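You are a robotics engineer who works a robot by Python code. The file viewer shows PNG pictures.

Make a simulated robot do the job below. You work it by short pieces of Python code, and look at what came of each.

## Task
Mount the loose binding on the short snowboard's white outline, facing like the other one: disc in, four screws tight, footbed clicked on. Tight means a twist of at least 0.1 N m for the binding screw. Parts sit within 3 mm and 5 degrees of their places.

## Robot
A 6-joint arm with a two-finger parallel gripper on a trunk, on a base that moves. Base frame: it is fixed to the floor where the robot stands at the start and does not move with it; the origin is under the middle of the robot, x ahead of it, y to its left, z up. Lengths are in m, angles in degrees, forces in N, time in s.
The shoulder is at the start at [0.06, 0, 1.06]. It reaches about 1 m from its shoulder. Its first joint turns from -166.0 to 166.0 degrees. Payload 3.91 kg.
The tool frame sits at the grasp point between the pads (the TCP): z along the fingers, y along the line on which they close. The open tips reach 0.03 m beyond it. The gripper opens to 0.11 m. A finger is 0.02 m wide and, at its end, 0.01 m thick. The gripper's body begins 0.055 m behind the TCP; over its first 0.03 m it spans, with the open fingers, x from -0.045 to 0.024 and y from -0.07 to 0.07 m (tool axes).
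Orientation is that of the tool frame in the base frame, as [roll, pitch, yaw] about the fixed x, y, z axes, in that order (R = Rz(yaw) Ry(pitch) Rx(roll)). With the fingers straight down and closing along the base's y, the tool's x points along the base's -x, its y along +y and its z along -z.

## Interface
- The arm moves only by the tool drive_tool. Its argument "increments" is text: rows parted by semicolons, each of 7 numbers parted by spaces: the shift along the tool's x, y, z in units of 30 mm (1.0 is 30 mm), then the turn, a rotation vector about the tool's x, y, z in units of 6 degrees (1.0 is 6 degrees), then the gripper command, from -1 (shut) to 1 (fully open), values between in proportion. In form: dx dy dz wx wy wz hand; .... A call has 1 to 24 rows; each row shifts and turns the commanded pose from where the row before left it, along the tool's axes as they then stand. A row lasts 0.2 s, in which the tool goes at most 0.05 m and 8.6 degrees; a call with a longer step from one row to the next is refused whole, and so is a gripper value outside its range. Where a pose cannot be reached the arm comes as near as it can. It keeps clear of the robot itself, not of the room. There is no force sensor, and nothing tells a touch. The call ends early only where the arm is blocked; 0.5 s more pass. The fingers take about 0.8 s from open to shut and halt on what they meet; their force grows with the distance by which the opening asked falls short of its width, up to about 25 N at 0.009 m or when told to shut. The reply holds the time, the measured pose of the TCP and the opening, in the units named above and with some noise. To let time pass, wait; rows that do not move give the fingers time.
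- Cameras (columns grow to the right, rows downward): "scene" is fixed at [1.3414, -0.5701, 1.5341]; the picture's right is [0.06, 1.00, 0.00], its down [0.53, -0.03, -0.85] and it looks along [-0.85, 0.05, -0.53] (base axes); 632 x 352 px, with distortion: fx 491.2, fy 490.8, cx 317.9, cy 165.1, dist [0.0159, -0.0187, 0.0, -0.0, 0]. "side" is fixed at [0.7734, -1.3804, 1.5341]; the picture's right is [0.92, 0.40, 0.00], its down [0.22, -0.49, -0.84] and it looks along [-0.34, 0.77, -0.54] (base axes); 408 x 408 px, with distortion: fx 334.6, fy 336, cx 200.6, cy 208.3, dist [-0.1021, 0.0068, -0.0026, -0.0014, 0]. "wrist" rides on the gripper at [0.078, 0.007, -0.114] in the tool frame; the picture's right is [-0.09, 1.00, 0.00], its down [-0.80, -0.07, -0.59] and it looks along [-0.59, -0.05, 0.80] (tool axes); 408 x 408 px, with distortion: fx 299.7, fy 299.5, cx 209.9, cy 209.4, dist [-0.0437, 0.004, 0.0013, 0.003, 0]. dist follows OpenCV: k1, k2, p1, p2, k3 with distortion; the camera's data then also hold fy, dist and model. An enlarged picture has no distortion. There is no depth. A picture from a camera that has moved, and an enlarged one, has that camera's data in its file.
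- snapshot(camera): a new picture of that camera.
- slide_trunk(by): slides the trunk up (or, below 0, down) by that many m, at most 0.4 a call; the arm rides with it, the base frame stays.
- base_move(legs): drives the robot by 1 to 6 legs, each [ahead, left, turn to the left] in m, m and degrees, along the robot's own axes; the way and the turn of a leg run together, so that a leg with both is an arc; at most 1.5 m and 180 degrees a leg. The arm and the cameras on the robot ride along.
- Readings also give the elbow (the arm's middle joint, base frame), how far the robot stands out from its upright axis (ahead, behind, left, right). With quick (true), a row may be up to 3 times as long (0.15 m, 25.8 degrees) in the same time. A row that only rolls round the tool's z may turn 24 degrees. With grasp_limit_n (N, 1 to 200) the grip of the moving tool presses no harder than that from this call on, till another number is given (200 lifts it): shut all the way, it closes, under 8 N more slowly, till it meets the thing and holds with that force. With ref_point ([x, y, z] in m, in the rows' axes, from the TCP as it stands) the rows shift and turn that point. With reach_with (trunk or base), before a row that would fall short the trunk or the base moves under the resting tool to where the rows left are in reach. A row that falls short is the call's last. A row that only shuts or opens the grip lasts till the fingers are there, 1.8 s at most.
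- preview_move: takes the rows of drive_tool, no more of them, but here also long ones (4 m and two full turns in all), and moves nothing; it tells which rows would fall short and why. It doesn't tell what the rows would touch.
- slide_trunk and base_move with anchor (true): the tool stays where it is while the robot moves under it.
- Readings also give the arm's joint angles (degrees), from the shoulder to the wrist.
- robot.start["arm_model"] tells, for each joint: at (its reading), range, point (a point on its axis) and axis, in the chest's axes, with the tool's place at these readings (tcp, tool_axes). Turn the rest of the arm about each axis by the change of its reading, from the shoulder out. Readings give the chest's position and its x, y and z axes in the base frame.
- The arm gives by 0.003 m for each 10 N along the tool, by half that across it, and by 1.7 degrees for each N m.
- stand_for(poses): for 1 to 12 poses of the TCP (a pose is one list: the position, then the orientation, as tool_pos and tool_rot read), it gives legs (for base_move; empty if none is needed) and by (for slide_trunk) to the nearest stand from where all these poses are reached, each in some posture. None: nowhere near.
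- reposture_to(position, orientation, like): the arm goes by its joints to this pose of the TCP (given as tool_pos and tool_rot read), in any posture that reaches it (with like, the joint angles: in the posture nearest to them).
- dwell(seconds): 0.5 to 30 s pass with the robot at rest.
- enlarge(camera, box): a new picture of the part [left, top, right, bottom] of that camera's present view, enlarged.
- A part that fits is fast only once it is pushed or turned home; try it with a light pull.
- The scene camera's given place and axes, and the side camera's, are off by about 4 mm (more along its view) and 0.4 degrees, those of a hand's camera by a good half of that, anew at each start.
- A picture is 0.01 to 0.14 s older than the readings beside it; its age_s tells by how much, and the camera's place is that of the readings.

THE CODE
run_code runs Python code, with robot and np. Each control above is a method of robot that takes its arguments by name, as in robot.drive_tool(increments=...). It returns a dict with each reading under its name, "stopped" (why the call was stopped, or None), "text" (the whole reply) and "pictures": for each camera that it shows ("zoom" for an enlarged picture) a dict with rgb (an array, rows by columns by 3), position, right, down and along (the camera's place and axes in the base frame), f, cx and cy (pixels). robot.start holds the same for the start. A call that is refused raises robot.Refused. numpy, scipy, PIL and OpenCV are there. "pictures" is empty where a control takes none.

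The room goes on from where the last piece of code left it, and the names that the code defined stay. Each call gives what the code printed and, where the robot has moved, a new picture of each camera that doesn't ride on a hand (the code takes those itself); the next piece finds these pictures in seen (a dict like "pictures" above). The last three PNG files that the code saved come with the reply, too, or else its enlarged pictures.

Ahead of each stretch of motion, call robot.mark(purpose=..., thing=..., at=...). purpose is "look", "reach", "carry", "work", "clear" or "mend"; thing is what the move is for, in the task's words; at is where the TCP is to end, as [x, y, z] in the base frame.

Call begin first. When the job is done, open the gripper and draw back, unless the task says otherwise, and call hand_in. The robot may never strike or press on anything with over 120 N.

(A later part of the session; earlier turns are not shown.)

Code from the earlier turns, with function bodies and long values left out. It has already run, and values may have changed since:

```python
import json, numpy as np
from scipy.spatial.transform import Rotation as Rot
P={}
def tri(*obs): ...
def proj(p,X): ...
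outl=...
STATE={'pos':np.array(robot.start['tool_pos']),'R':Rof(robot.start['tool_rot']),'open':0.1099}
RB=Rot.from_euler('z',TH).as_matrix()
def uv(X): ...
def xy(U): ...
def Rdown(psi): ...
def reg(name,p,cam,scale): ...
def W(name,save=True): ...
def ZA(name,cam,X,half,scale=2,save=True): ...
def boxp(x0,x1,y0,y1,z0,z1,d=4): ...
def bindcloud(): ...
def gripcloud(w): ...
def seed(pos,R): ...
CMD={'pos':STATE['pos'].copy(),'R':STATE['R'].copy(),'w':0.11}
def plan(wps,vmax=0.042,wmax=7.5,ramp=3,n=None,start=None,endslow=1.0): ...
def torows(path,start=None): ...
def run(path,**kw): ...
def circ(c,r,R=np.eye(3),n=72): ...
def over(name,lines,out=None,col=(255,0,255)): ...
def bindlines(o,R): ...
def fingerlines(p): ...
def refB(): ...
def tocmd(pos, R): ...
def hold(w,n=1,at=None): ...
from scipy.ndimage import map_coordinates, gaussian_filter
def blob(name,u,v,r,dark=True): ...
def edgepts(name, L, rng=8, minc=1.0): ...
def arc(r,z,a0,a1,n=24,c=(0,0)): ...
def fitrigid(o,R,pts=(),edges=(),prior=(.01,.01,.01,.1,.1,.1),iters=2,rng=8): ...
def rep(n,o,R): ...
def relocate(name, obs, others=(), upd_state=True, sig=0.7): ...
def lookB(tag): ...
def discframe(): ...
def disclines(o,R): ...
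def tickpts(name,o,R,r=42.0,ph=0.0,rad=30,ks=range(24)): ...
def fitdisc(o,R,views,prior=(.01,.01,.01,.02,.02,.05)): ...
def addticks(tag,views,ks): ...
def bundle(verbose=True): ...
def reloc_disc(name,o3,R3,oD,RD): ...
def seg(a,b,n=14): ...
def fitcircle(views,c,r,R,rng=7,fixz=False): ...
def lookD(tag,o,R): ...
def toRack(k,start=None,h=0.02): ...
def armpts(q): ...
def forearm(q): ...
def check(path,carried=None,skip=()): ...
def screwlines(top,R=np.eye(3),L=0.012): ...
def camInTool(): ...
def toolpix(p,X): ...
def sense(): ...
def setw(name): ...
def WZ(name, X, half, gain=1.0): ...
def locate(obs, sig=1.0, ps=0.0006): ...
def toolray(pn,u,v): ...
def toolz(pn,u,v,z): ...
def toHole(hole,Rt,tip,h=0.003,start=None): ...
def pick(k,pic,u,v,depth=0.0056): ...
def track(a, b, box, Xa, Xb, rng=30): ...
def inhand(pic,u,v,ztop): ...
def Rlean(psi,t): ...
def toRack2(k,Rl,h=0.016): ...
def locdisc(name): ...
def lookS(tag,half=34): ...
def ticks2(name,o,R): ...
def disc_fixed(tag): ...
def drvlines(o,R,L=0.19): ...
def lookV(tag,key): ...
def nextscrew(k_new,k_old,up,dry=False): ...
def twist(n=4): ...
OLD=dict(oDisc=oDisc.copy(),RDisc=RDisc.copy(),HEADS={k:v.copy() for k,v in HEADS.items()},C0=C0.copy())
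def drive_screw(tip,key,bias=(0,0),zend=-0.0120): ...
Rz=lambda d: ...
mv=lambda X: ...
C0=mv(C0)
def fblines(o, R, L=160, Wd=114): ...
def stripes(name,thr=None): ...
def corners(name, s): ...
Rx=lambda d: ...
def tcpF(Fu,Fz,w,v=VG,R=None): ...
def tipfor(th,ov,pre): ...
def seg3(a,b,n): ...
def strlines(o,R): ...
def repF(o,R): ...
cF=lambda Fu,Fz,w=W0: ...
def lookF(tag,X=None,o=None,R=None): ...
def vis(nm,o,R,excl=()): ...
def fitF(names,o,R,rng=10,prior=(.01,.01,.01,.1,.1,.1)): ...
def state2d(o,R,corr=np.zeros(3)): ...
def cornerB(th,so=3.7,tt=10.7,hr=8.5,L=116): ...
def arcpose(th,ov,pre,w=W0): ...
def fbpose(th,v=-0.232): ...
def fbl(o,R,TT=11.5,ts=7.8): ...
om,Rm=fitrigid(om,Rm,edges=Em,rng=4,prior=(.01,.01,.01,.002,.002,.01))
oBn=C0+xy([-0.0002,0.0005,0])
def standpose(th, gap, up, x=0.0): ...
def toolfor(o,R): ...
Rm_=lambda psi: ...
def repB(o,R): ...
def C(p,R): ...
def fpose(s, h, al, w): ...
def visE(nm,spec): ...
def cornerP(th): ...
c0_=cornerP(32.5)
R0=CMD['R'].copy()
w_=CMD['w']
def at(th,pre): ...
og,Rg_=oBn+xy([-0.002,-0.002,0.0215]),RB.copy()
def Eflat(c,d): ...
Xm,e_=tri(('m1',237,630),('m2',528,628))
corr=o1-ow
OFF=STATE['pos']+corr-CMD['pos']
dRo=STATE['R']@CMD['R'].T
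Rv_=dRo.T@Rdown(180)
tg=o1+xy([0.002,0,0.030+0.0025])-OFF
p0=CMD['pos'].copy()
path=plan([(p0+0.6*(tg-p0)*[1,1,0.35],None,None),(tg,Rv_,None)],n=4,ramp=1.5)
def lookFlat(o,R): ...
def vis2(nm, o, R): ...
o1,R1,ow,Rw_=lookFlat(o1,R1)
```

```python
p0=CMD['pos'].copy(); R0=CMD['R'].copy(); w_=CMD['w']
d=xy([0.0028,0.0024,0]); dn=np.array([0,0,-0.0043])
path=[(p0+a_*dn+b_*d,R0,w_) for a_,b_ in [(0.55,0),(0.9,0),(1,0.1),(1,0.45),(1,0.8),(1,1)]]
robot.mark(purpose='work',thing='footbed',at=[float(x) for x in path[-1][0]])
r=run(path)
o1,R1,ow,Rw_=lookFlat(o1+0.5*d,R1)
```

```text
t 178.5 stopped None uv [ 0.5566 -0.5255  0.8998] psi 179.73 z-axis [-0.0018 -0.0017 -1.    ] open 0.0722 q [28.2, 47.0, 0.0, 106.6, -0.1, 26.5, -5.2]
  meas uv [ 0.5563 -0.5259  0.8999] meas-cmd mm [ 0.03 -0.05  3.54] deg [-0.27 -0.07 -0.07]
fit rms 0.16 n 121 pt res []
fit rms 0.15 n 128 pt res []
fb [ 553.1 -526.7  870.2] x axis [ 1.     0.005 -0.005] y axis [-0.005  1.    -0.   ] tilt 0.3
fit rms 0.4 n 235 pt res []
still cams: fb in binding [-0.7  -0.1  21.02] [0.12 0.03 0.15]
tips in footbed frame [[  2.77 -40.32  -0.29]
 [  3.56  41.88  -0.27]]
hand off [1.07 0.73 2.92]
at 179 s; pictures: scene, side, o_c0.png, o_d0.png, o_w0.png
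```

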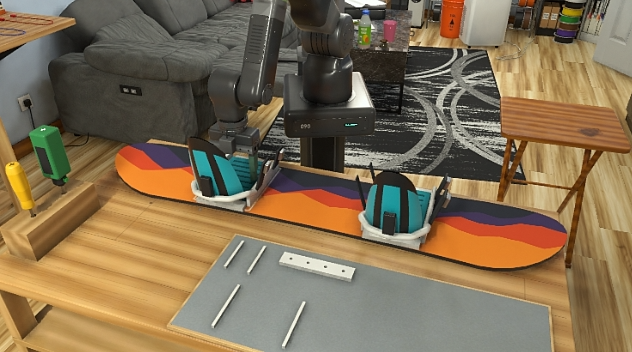

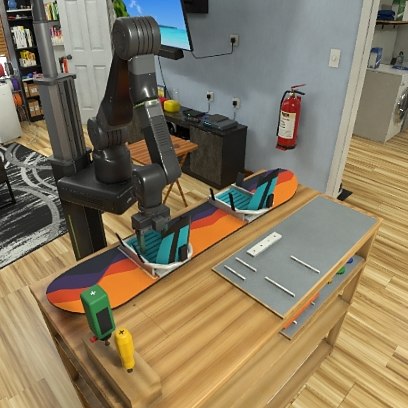

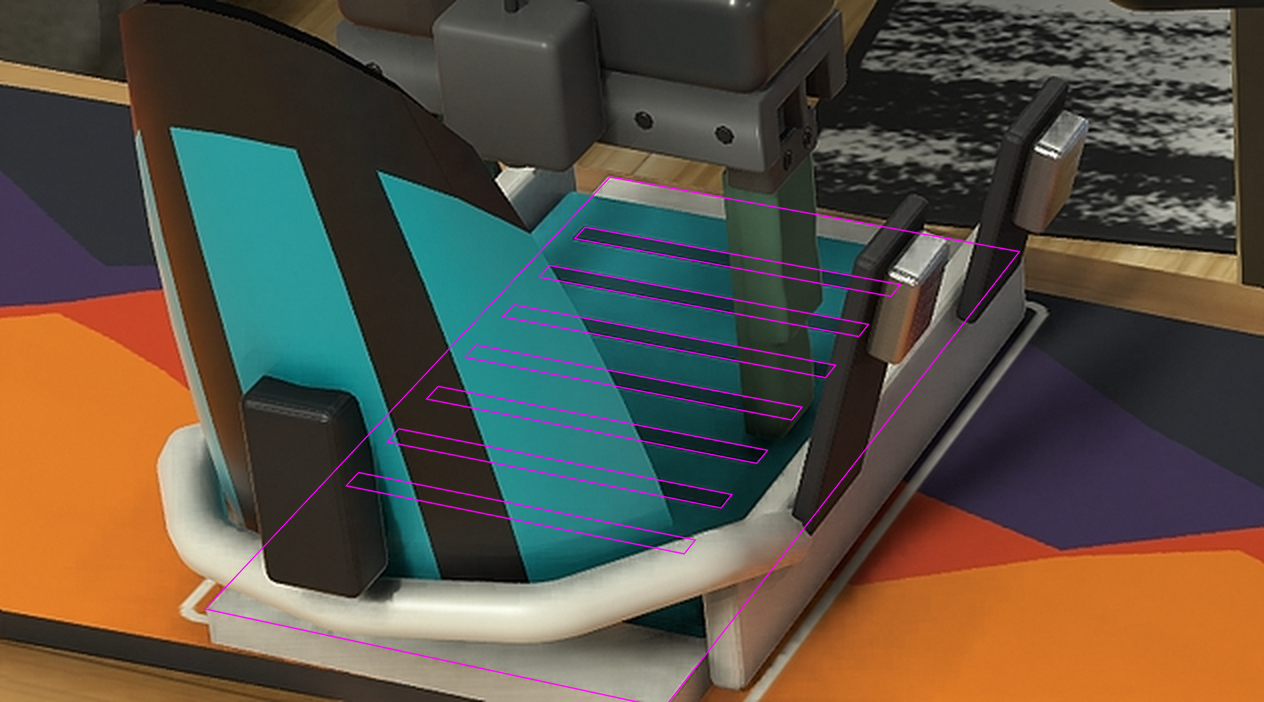

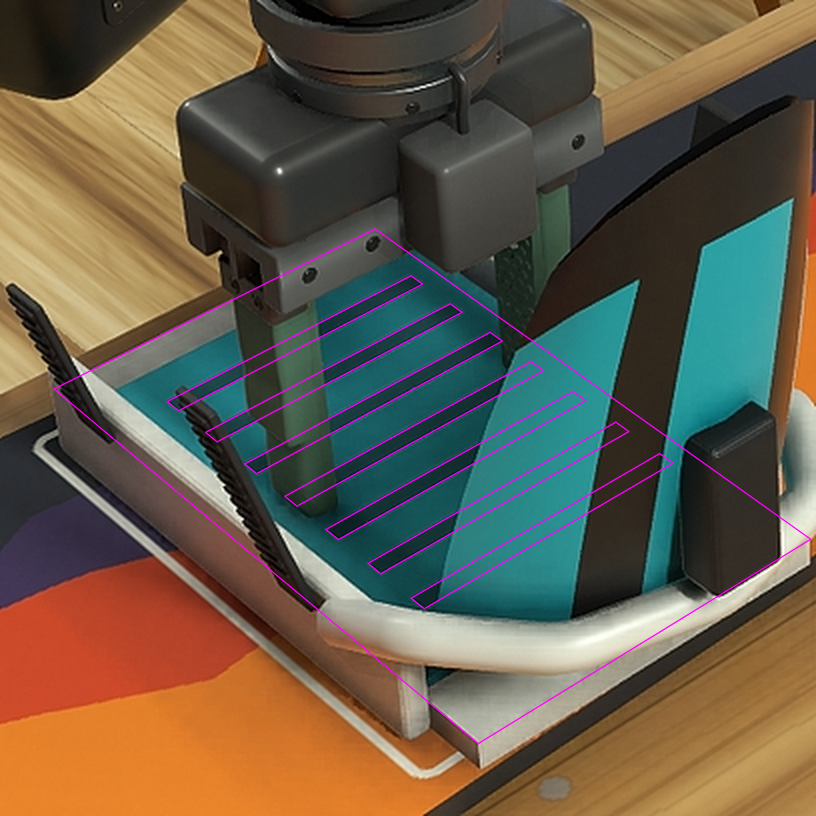

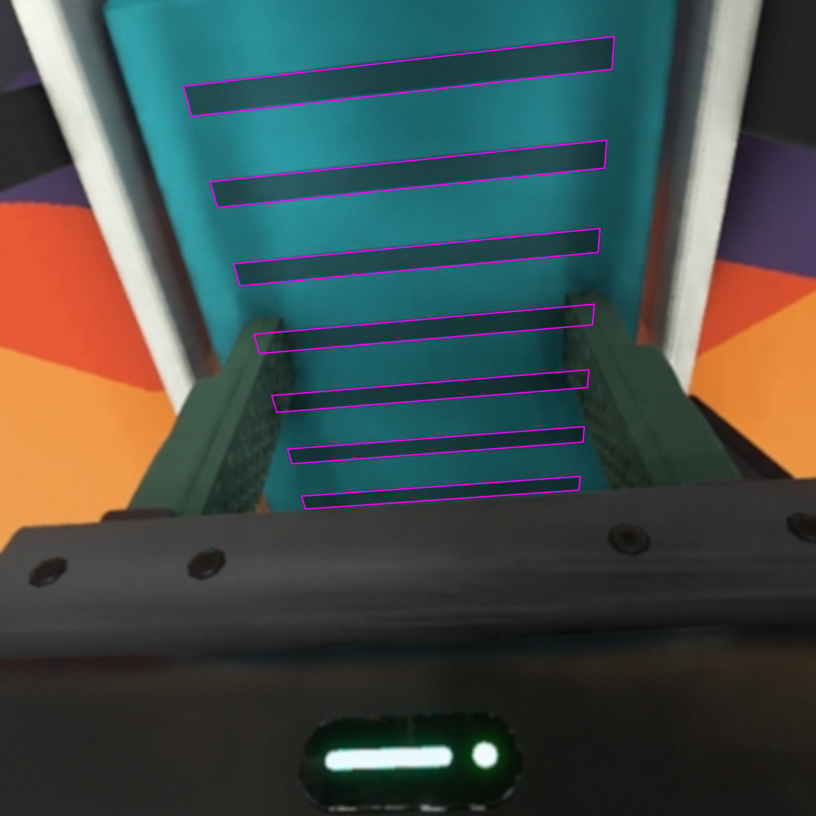

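```python
p0=CMD['pos'].copy(); R0=CMD['R'].copy(); w_=CMD['w']
path=[(p0+[0,0,-z_/1000],R0,w_) for z_ in [1.5,4,7,9.5,11,11]]
robot.mark(purpose='work',thing='footbed',at=[float(x) for x in path[-1][0]])
r=run(path)
o1,R1,ow,Rw_=lookFlat(o1,R1)
```

```text
t 179.8 stopped None uv [ 0.5565 -0.5256  0.8997] psi 179.63 z-axis [ 0.0018  0.0017 -1.    ] open 0.0723 q [28.3, 47.2, 0.0, 106.4, 0.0, 26.3, -5.5]
  meas uv [ 0.5565 -0.5258  0.8997] meas-cmd mm [ 0.28  0.04 14.4 ] deg [-0.22 -0.28 -0.16]
fit rms 0.17 n 128 pt res []
fit rms 0.16 n 128 pt res []
fb [ 553.9 -526.5  870.1] x axis [ 1.     0.003 -0.005] y axis [-0.003  1.    -0.001] tilt 0.3
fit rms 0.42 n 233 pt res []
still cams: fb in binding [-0.68 -0.1  21.01] [0.1  0.03 0.15]
tips in footbed frame [[  2.34 -40.42  -0.38]
 [  3.11  41.88  -0.23]]
hand off [ 0.54  0.64 13.89]
at 180 s; pictures: scene, side, o_c0.png, o_d0.png, o_w0.png
```

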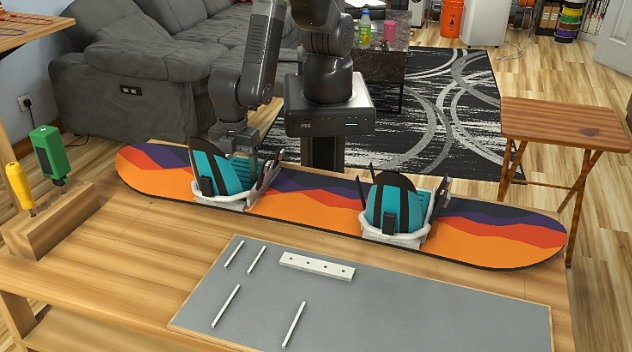

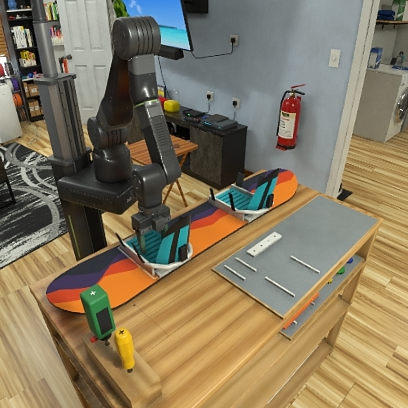

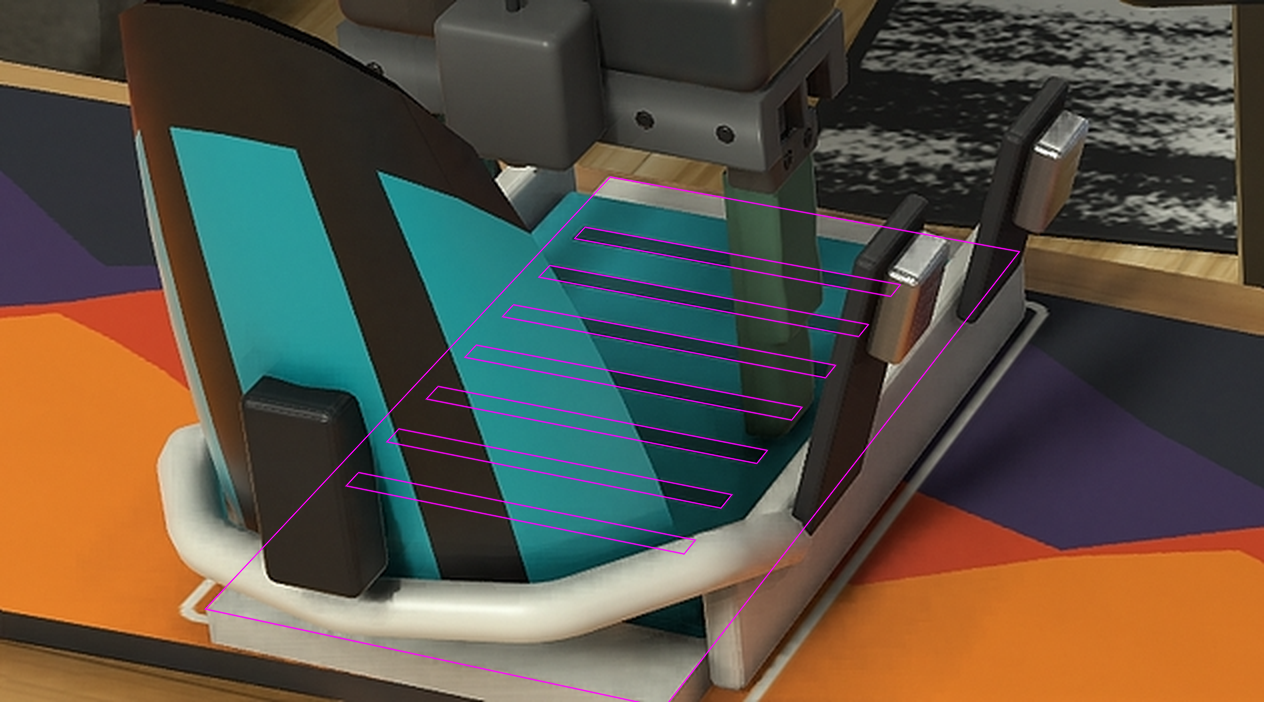

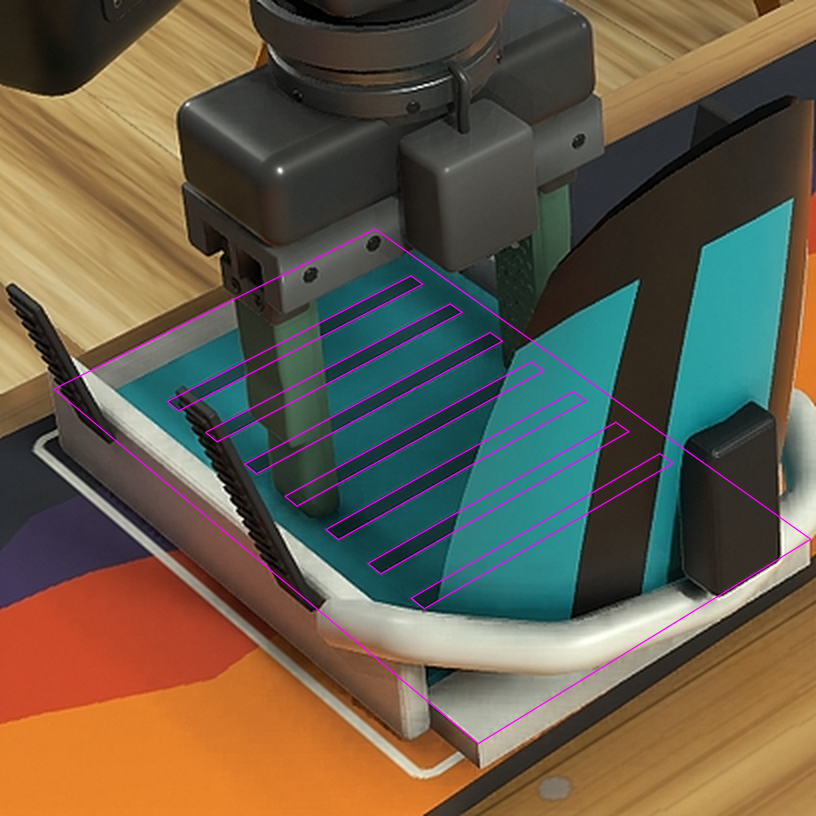

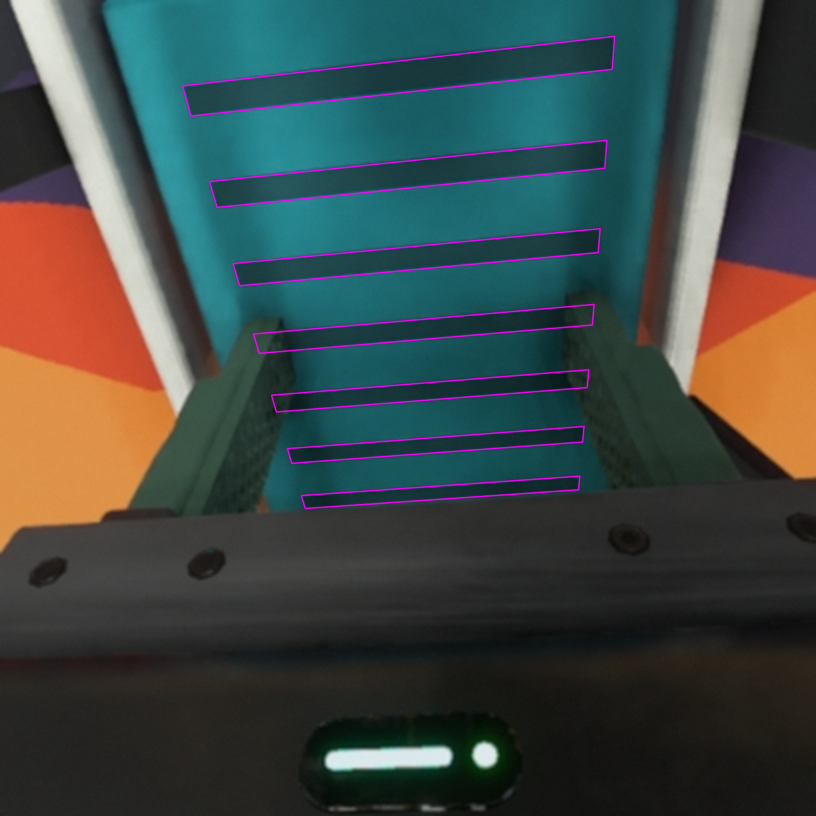

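```python
p0=CMD['pos'].copy(); R0=CMD['R'].copy(); w_=CMD['w']
path=[(p0+xy([x_/1000,0,z_/1000]),R0,w_) for x_,z_ in [(0,4),(0,8),(-0.7,9.3),(-2.6,9.3),(-4.5,9.3),(-5,12),(-5.5,19),(-6.5,28),(-7,32)]]
robot.mark(purpose='work',thing='footbed',at=[float(x) for x in path[-1][0]])
r=run(path)
o1,R1,ow,Rw_=lookFlat(o1,R1)
```

```text
t 182.5 stopped None uv [ 0.5509 -0.5249  0.9183] psi 179.73 z-axis [-0.0017  0.0018 -1.    ] open 0.072 q [28.2, 43.8, 0.0, 107.7, 0.1, 28.6, -5.4]
  meas uv [ 0.551  -0.525   0.9185] meas-cmd mm [1.7  0.82 1.18] deg [-0.17 -0.05 -0.09]
fit rms 0.2 n 136 pt res []
fit rms 0.14 n 134 pt res []
fb [ 554.2 -526.3  869.5] x axis [ 1.     0.003 -0.005] y axis [-0.003  1.    -0.002] tilt 0.3
fit rms 0.4 n 299 pt res []
still cams: fb in binding [-0.69 -0.09 21.03] [0.12 0.04 0.09]
tips in footbed frame [[ -3.68 -39.68  18.89]
 [ -3.07  42.32  19.14]]
hand off [1.62 1.24 1.25]
at 183 s; pictures: scene, side, o_c0.png, o_d0.png, o_w0.png
```

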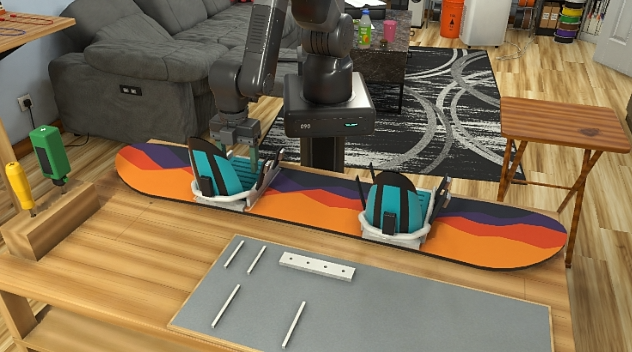

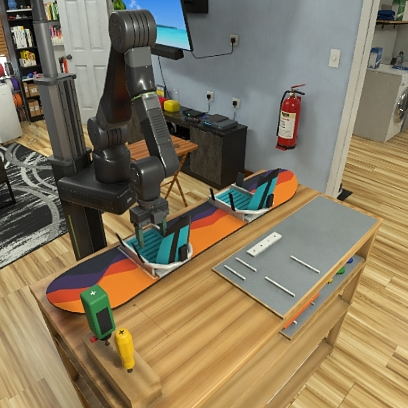

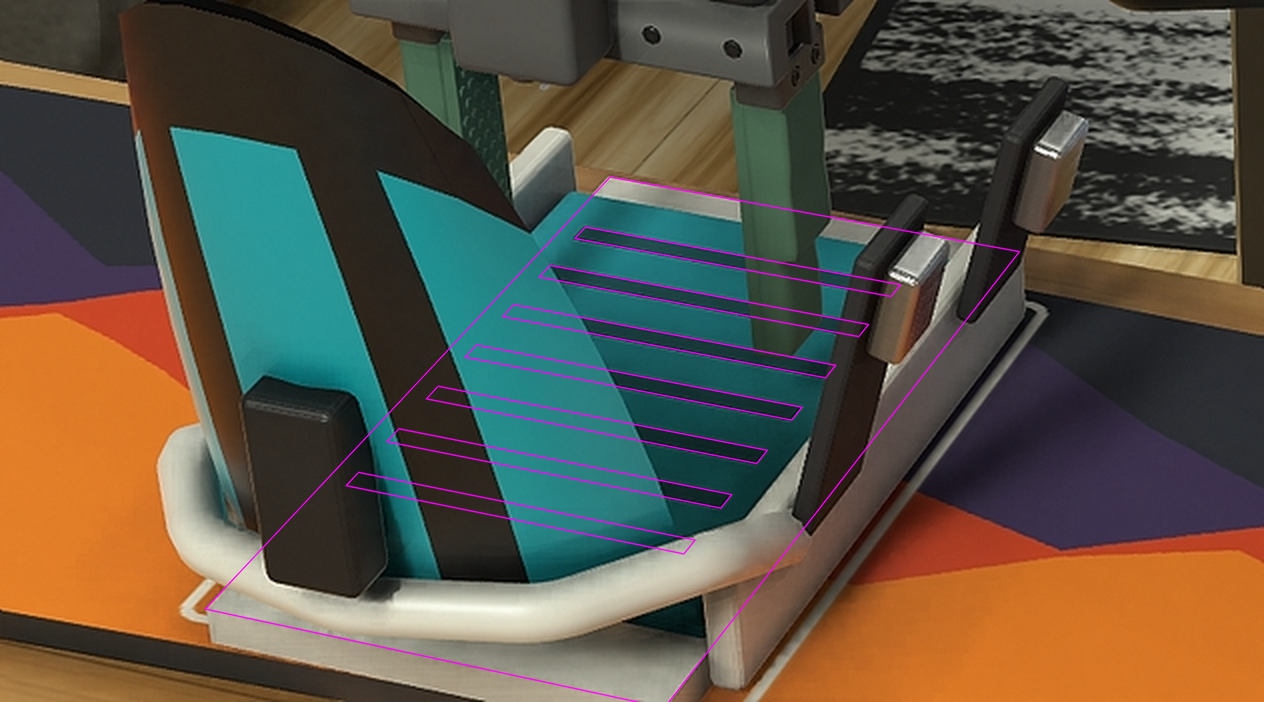

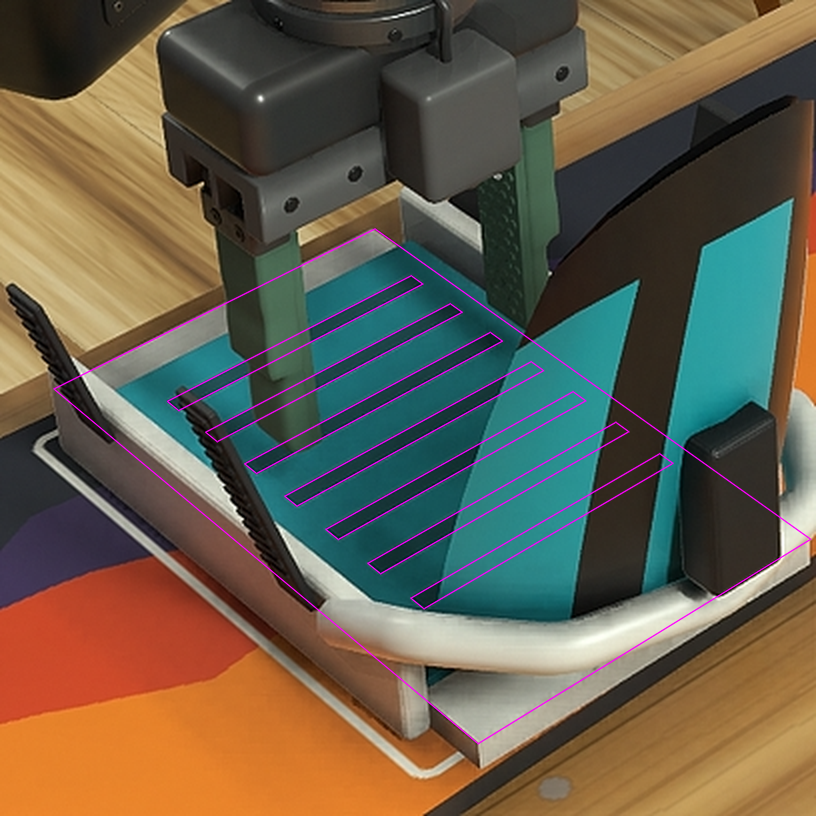

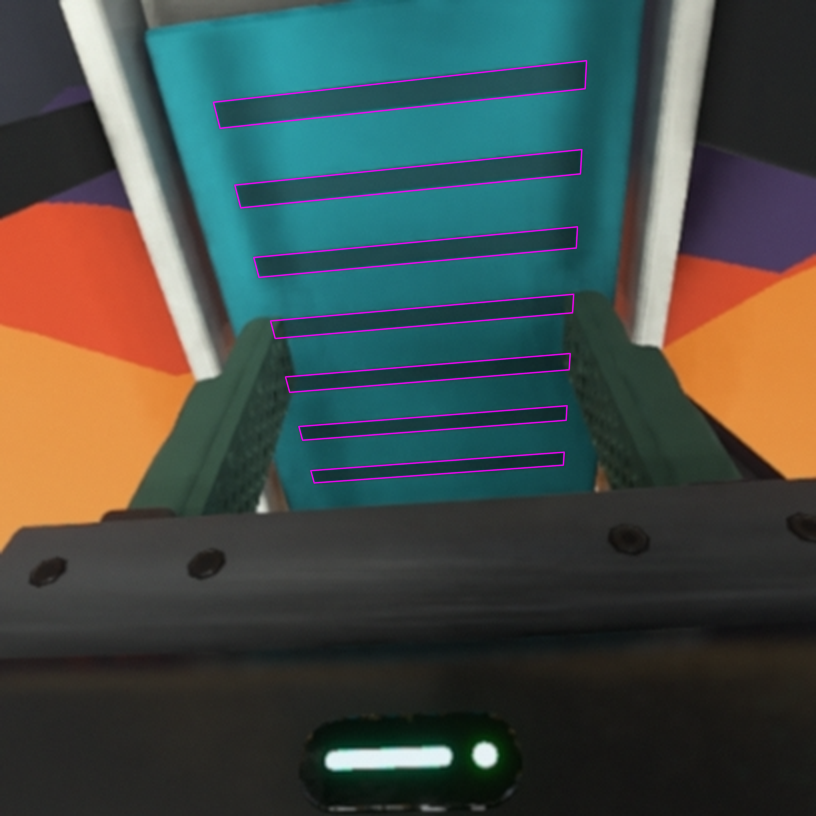

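```python
p0=CMD['pos'].copy()
wps=[(p0+xy([-0.006,0,0.06]),None,0.075),(p0+xy([-0.02,0,0.14]),None,0.10),(xy([0.51,-0.526,1.15]),None,0.11)]
path=plan(wps,vmax=0.04,ramp=2.5); check(plan(wps,vmax=0.008,ramp=1)); print(len(path))
pv=robot.preview_move(increments='; '.join(torows(path))); print(pv['text'])
robot.mark(purpose='clear',thing='footbed',at=[float(x) for x in path[-1][0]])
r=run(path)
ZA('e1','scene',xy([0.555,-0.33,0.9]),170); ZA('e2','side',xy([0.68,-0.62,0.92]),110); W('e3');
```

```text
clearances {('grip', 'new'): (0.0158, 0)} ik err 0.0 q end [ 29.  13.   0. 102.   0.  66.  -7.]
9
every row is in reach
t 184.8 stopped None uv [ 0.5096 -0.5253  1.1511] psi 179.83 z-axis [-0.0052 -0.0017 -1.    ] open 0.1095 q [28.8, 12.4, 0.0, 102.0, -0.1, 65.7, -6.0]
  meas uv [ 0.5099 -0.5253  1.1513] meas-cmd mm [-0.11  0.73  1.31] deg [-0.35 -0.   -0.06]
at 185 s; pictures: scene, side, e1.png, e2.png, e3.png
```

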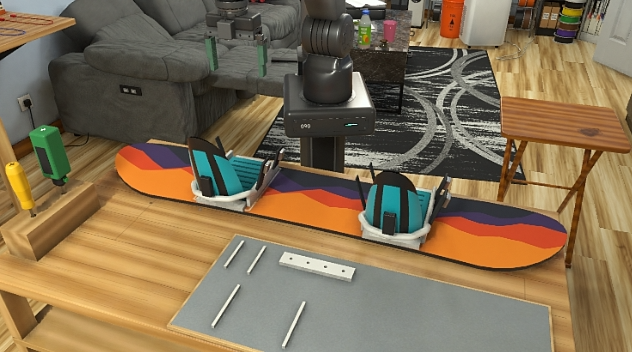

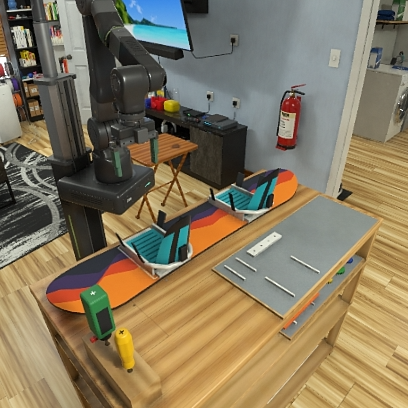

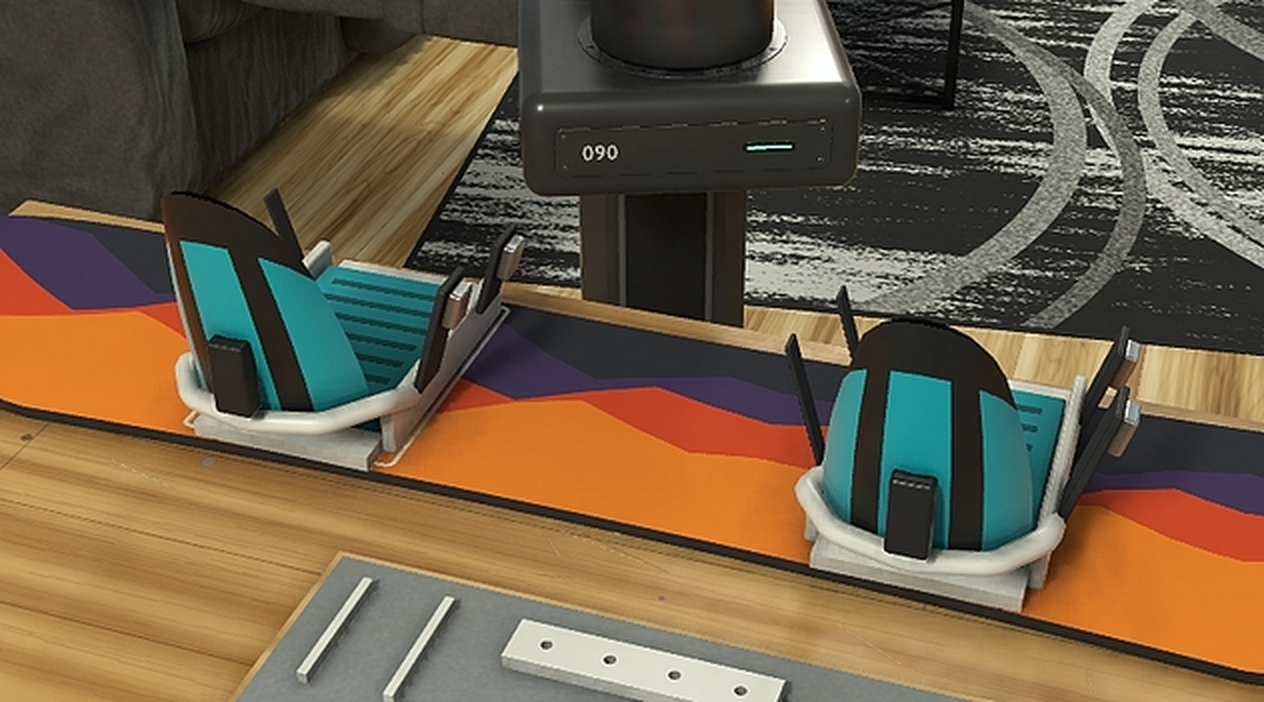

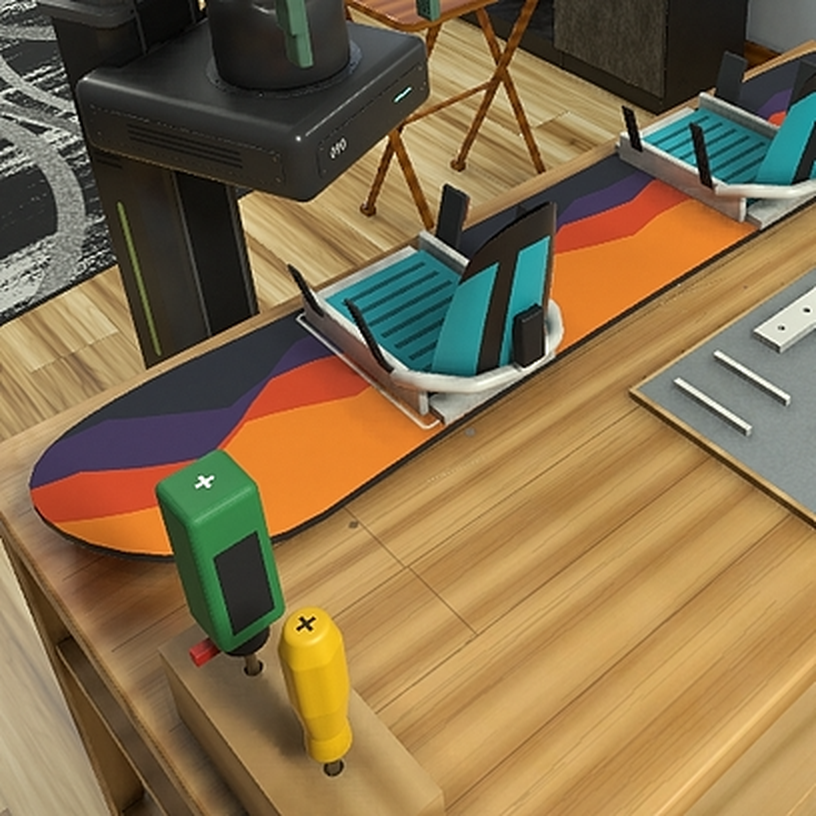

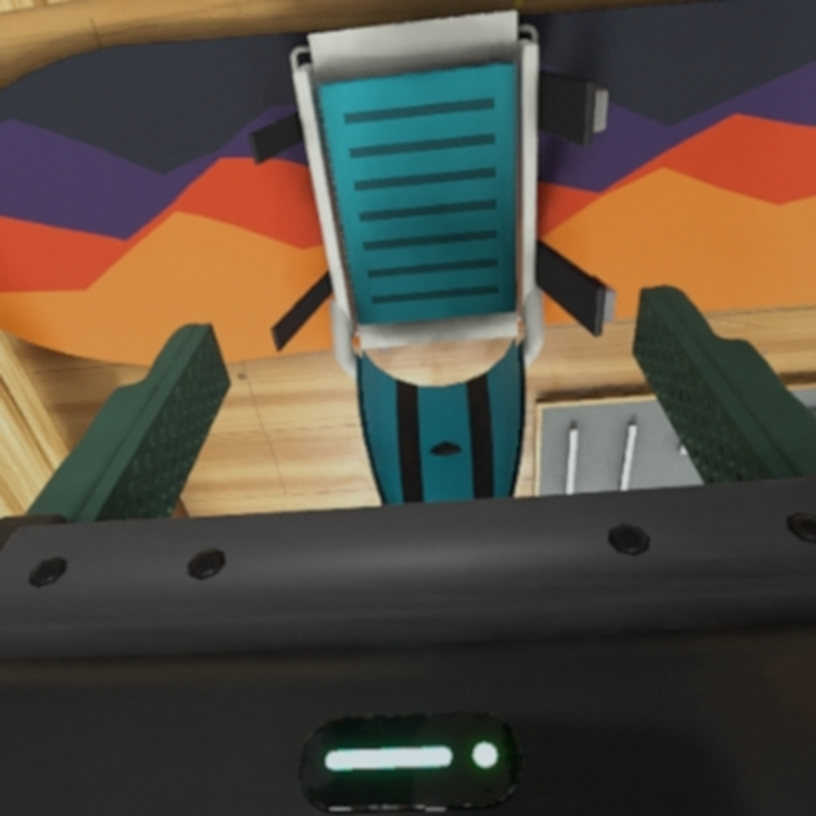

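```python
WZ('e4',oBn+[0,0,0.01],100,gain=1.2)
ow,Rw_=fitF(['e4'],o1,R1,rng=8,prior=(.004,.004,.004,.005,.005,.01)); c_=ow-o1
print('outline pts (start)',[ (uv(np.array(x)-OLD['C0'])*1000).round(1) for x in (outl.values() if isinstance(outl,dict) else outl)] if np.ndim(list(outl.values())[0] if isinstance(outl,dict) else outl[0])==1 else outl)
L=[np.array([(-100,s*72,0),(100,s*72,0)])/1000@RB.T+C0+c_ for s in(-1,1)]
over('e4',L+[b+c_ for b in bindlines(oBn,RB)[:1]]+[b+c_ for b in bindlines(oBn,RB)[3:]])
ZA('e5','side',oBn+xy([0.01,-0.03,0.0]),40); over('e5',[l-c_ for l in L]+bindlines(oBn,RB)[:1])
```

```text
fit rms 0.09 n 146 pt res []
fit rms 0.08 n 146 pt res []
fb [ 552.9 -527.   869.5] x axis [ 1.     0.004 -0.002] y axis [-0.004  1.     0.   ] tilt 0.1
outline pts (start) [array([-90.6, -69.1,   5.5]), array([-89.9,  74.7,   5.2]), array([100.1,  74.5,   4. ]), array([102.7, -69.6,   4.9])]
at 185 s; pictures: e4.png, e5.png
```

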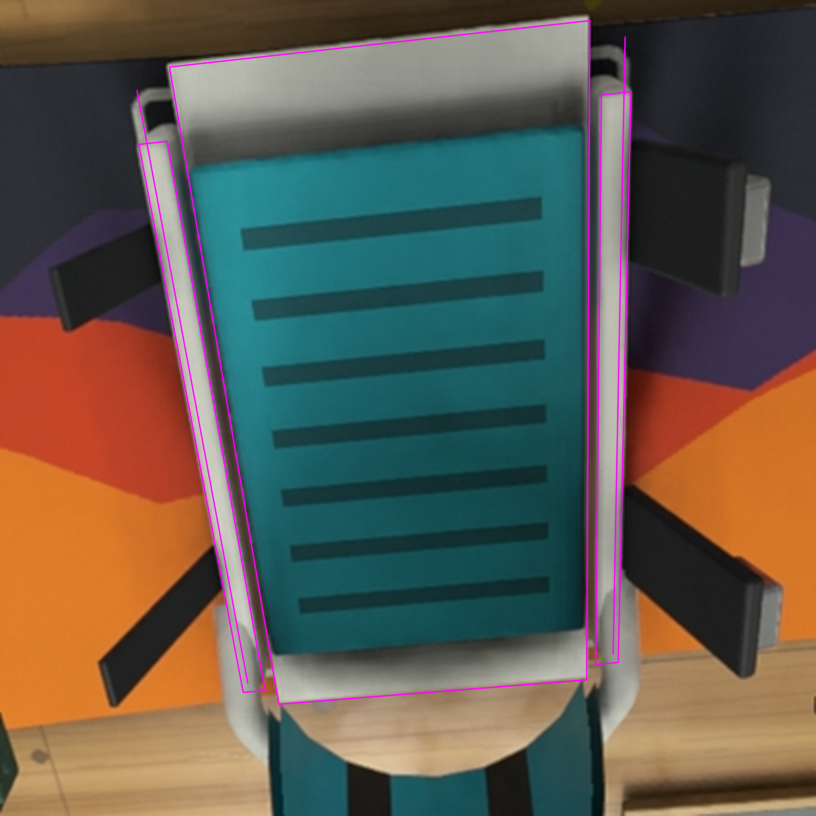

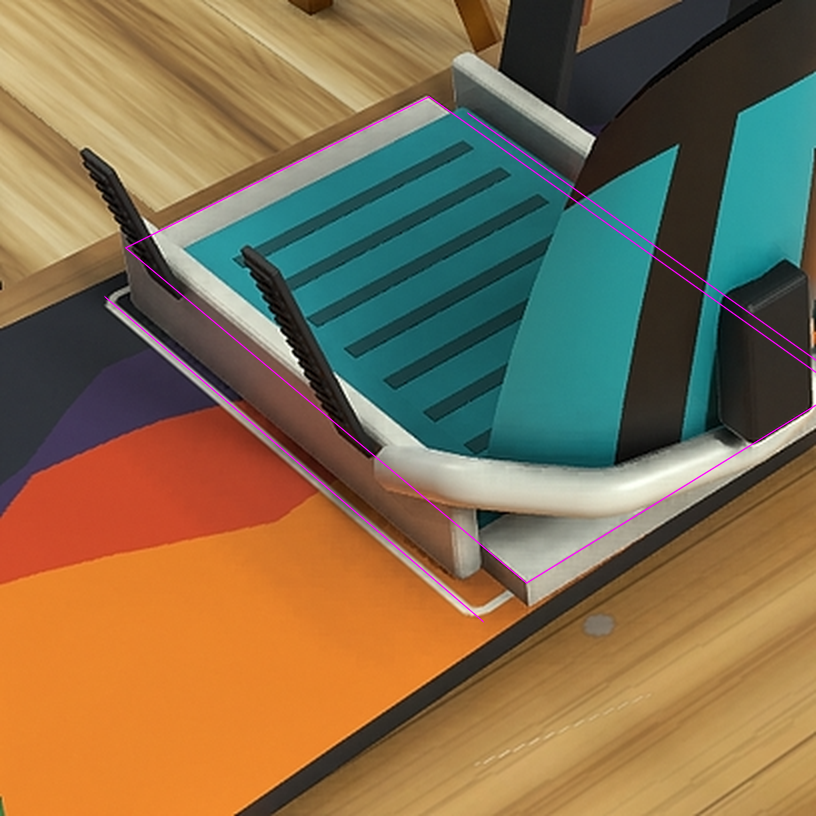

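Request:
hand_in()

```text
Handed in.
```

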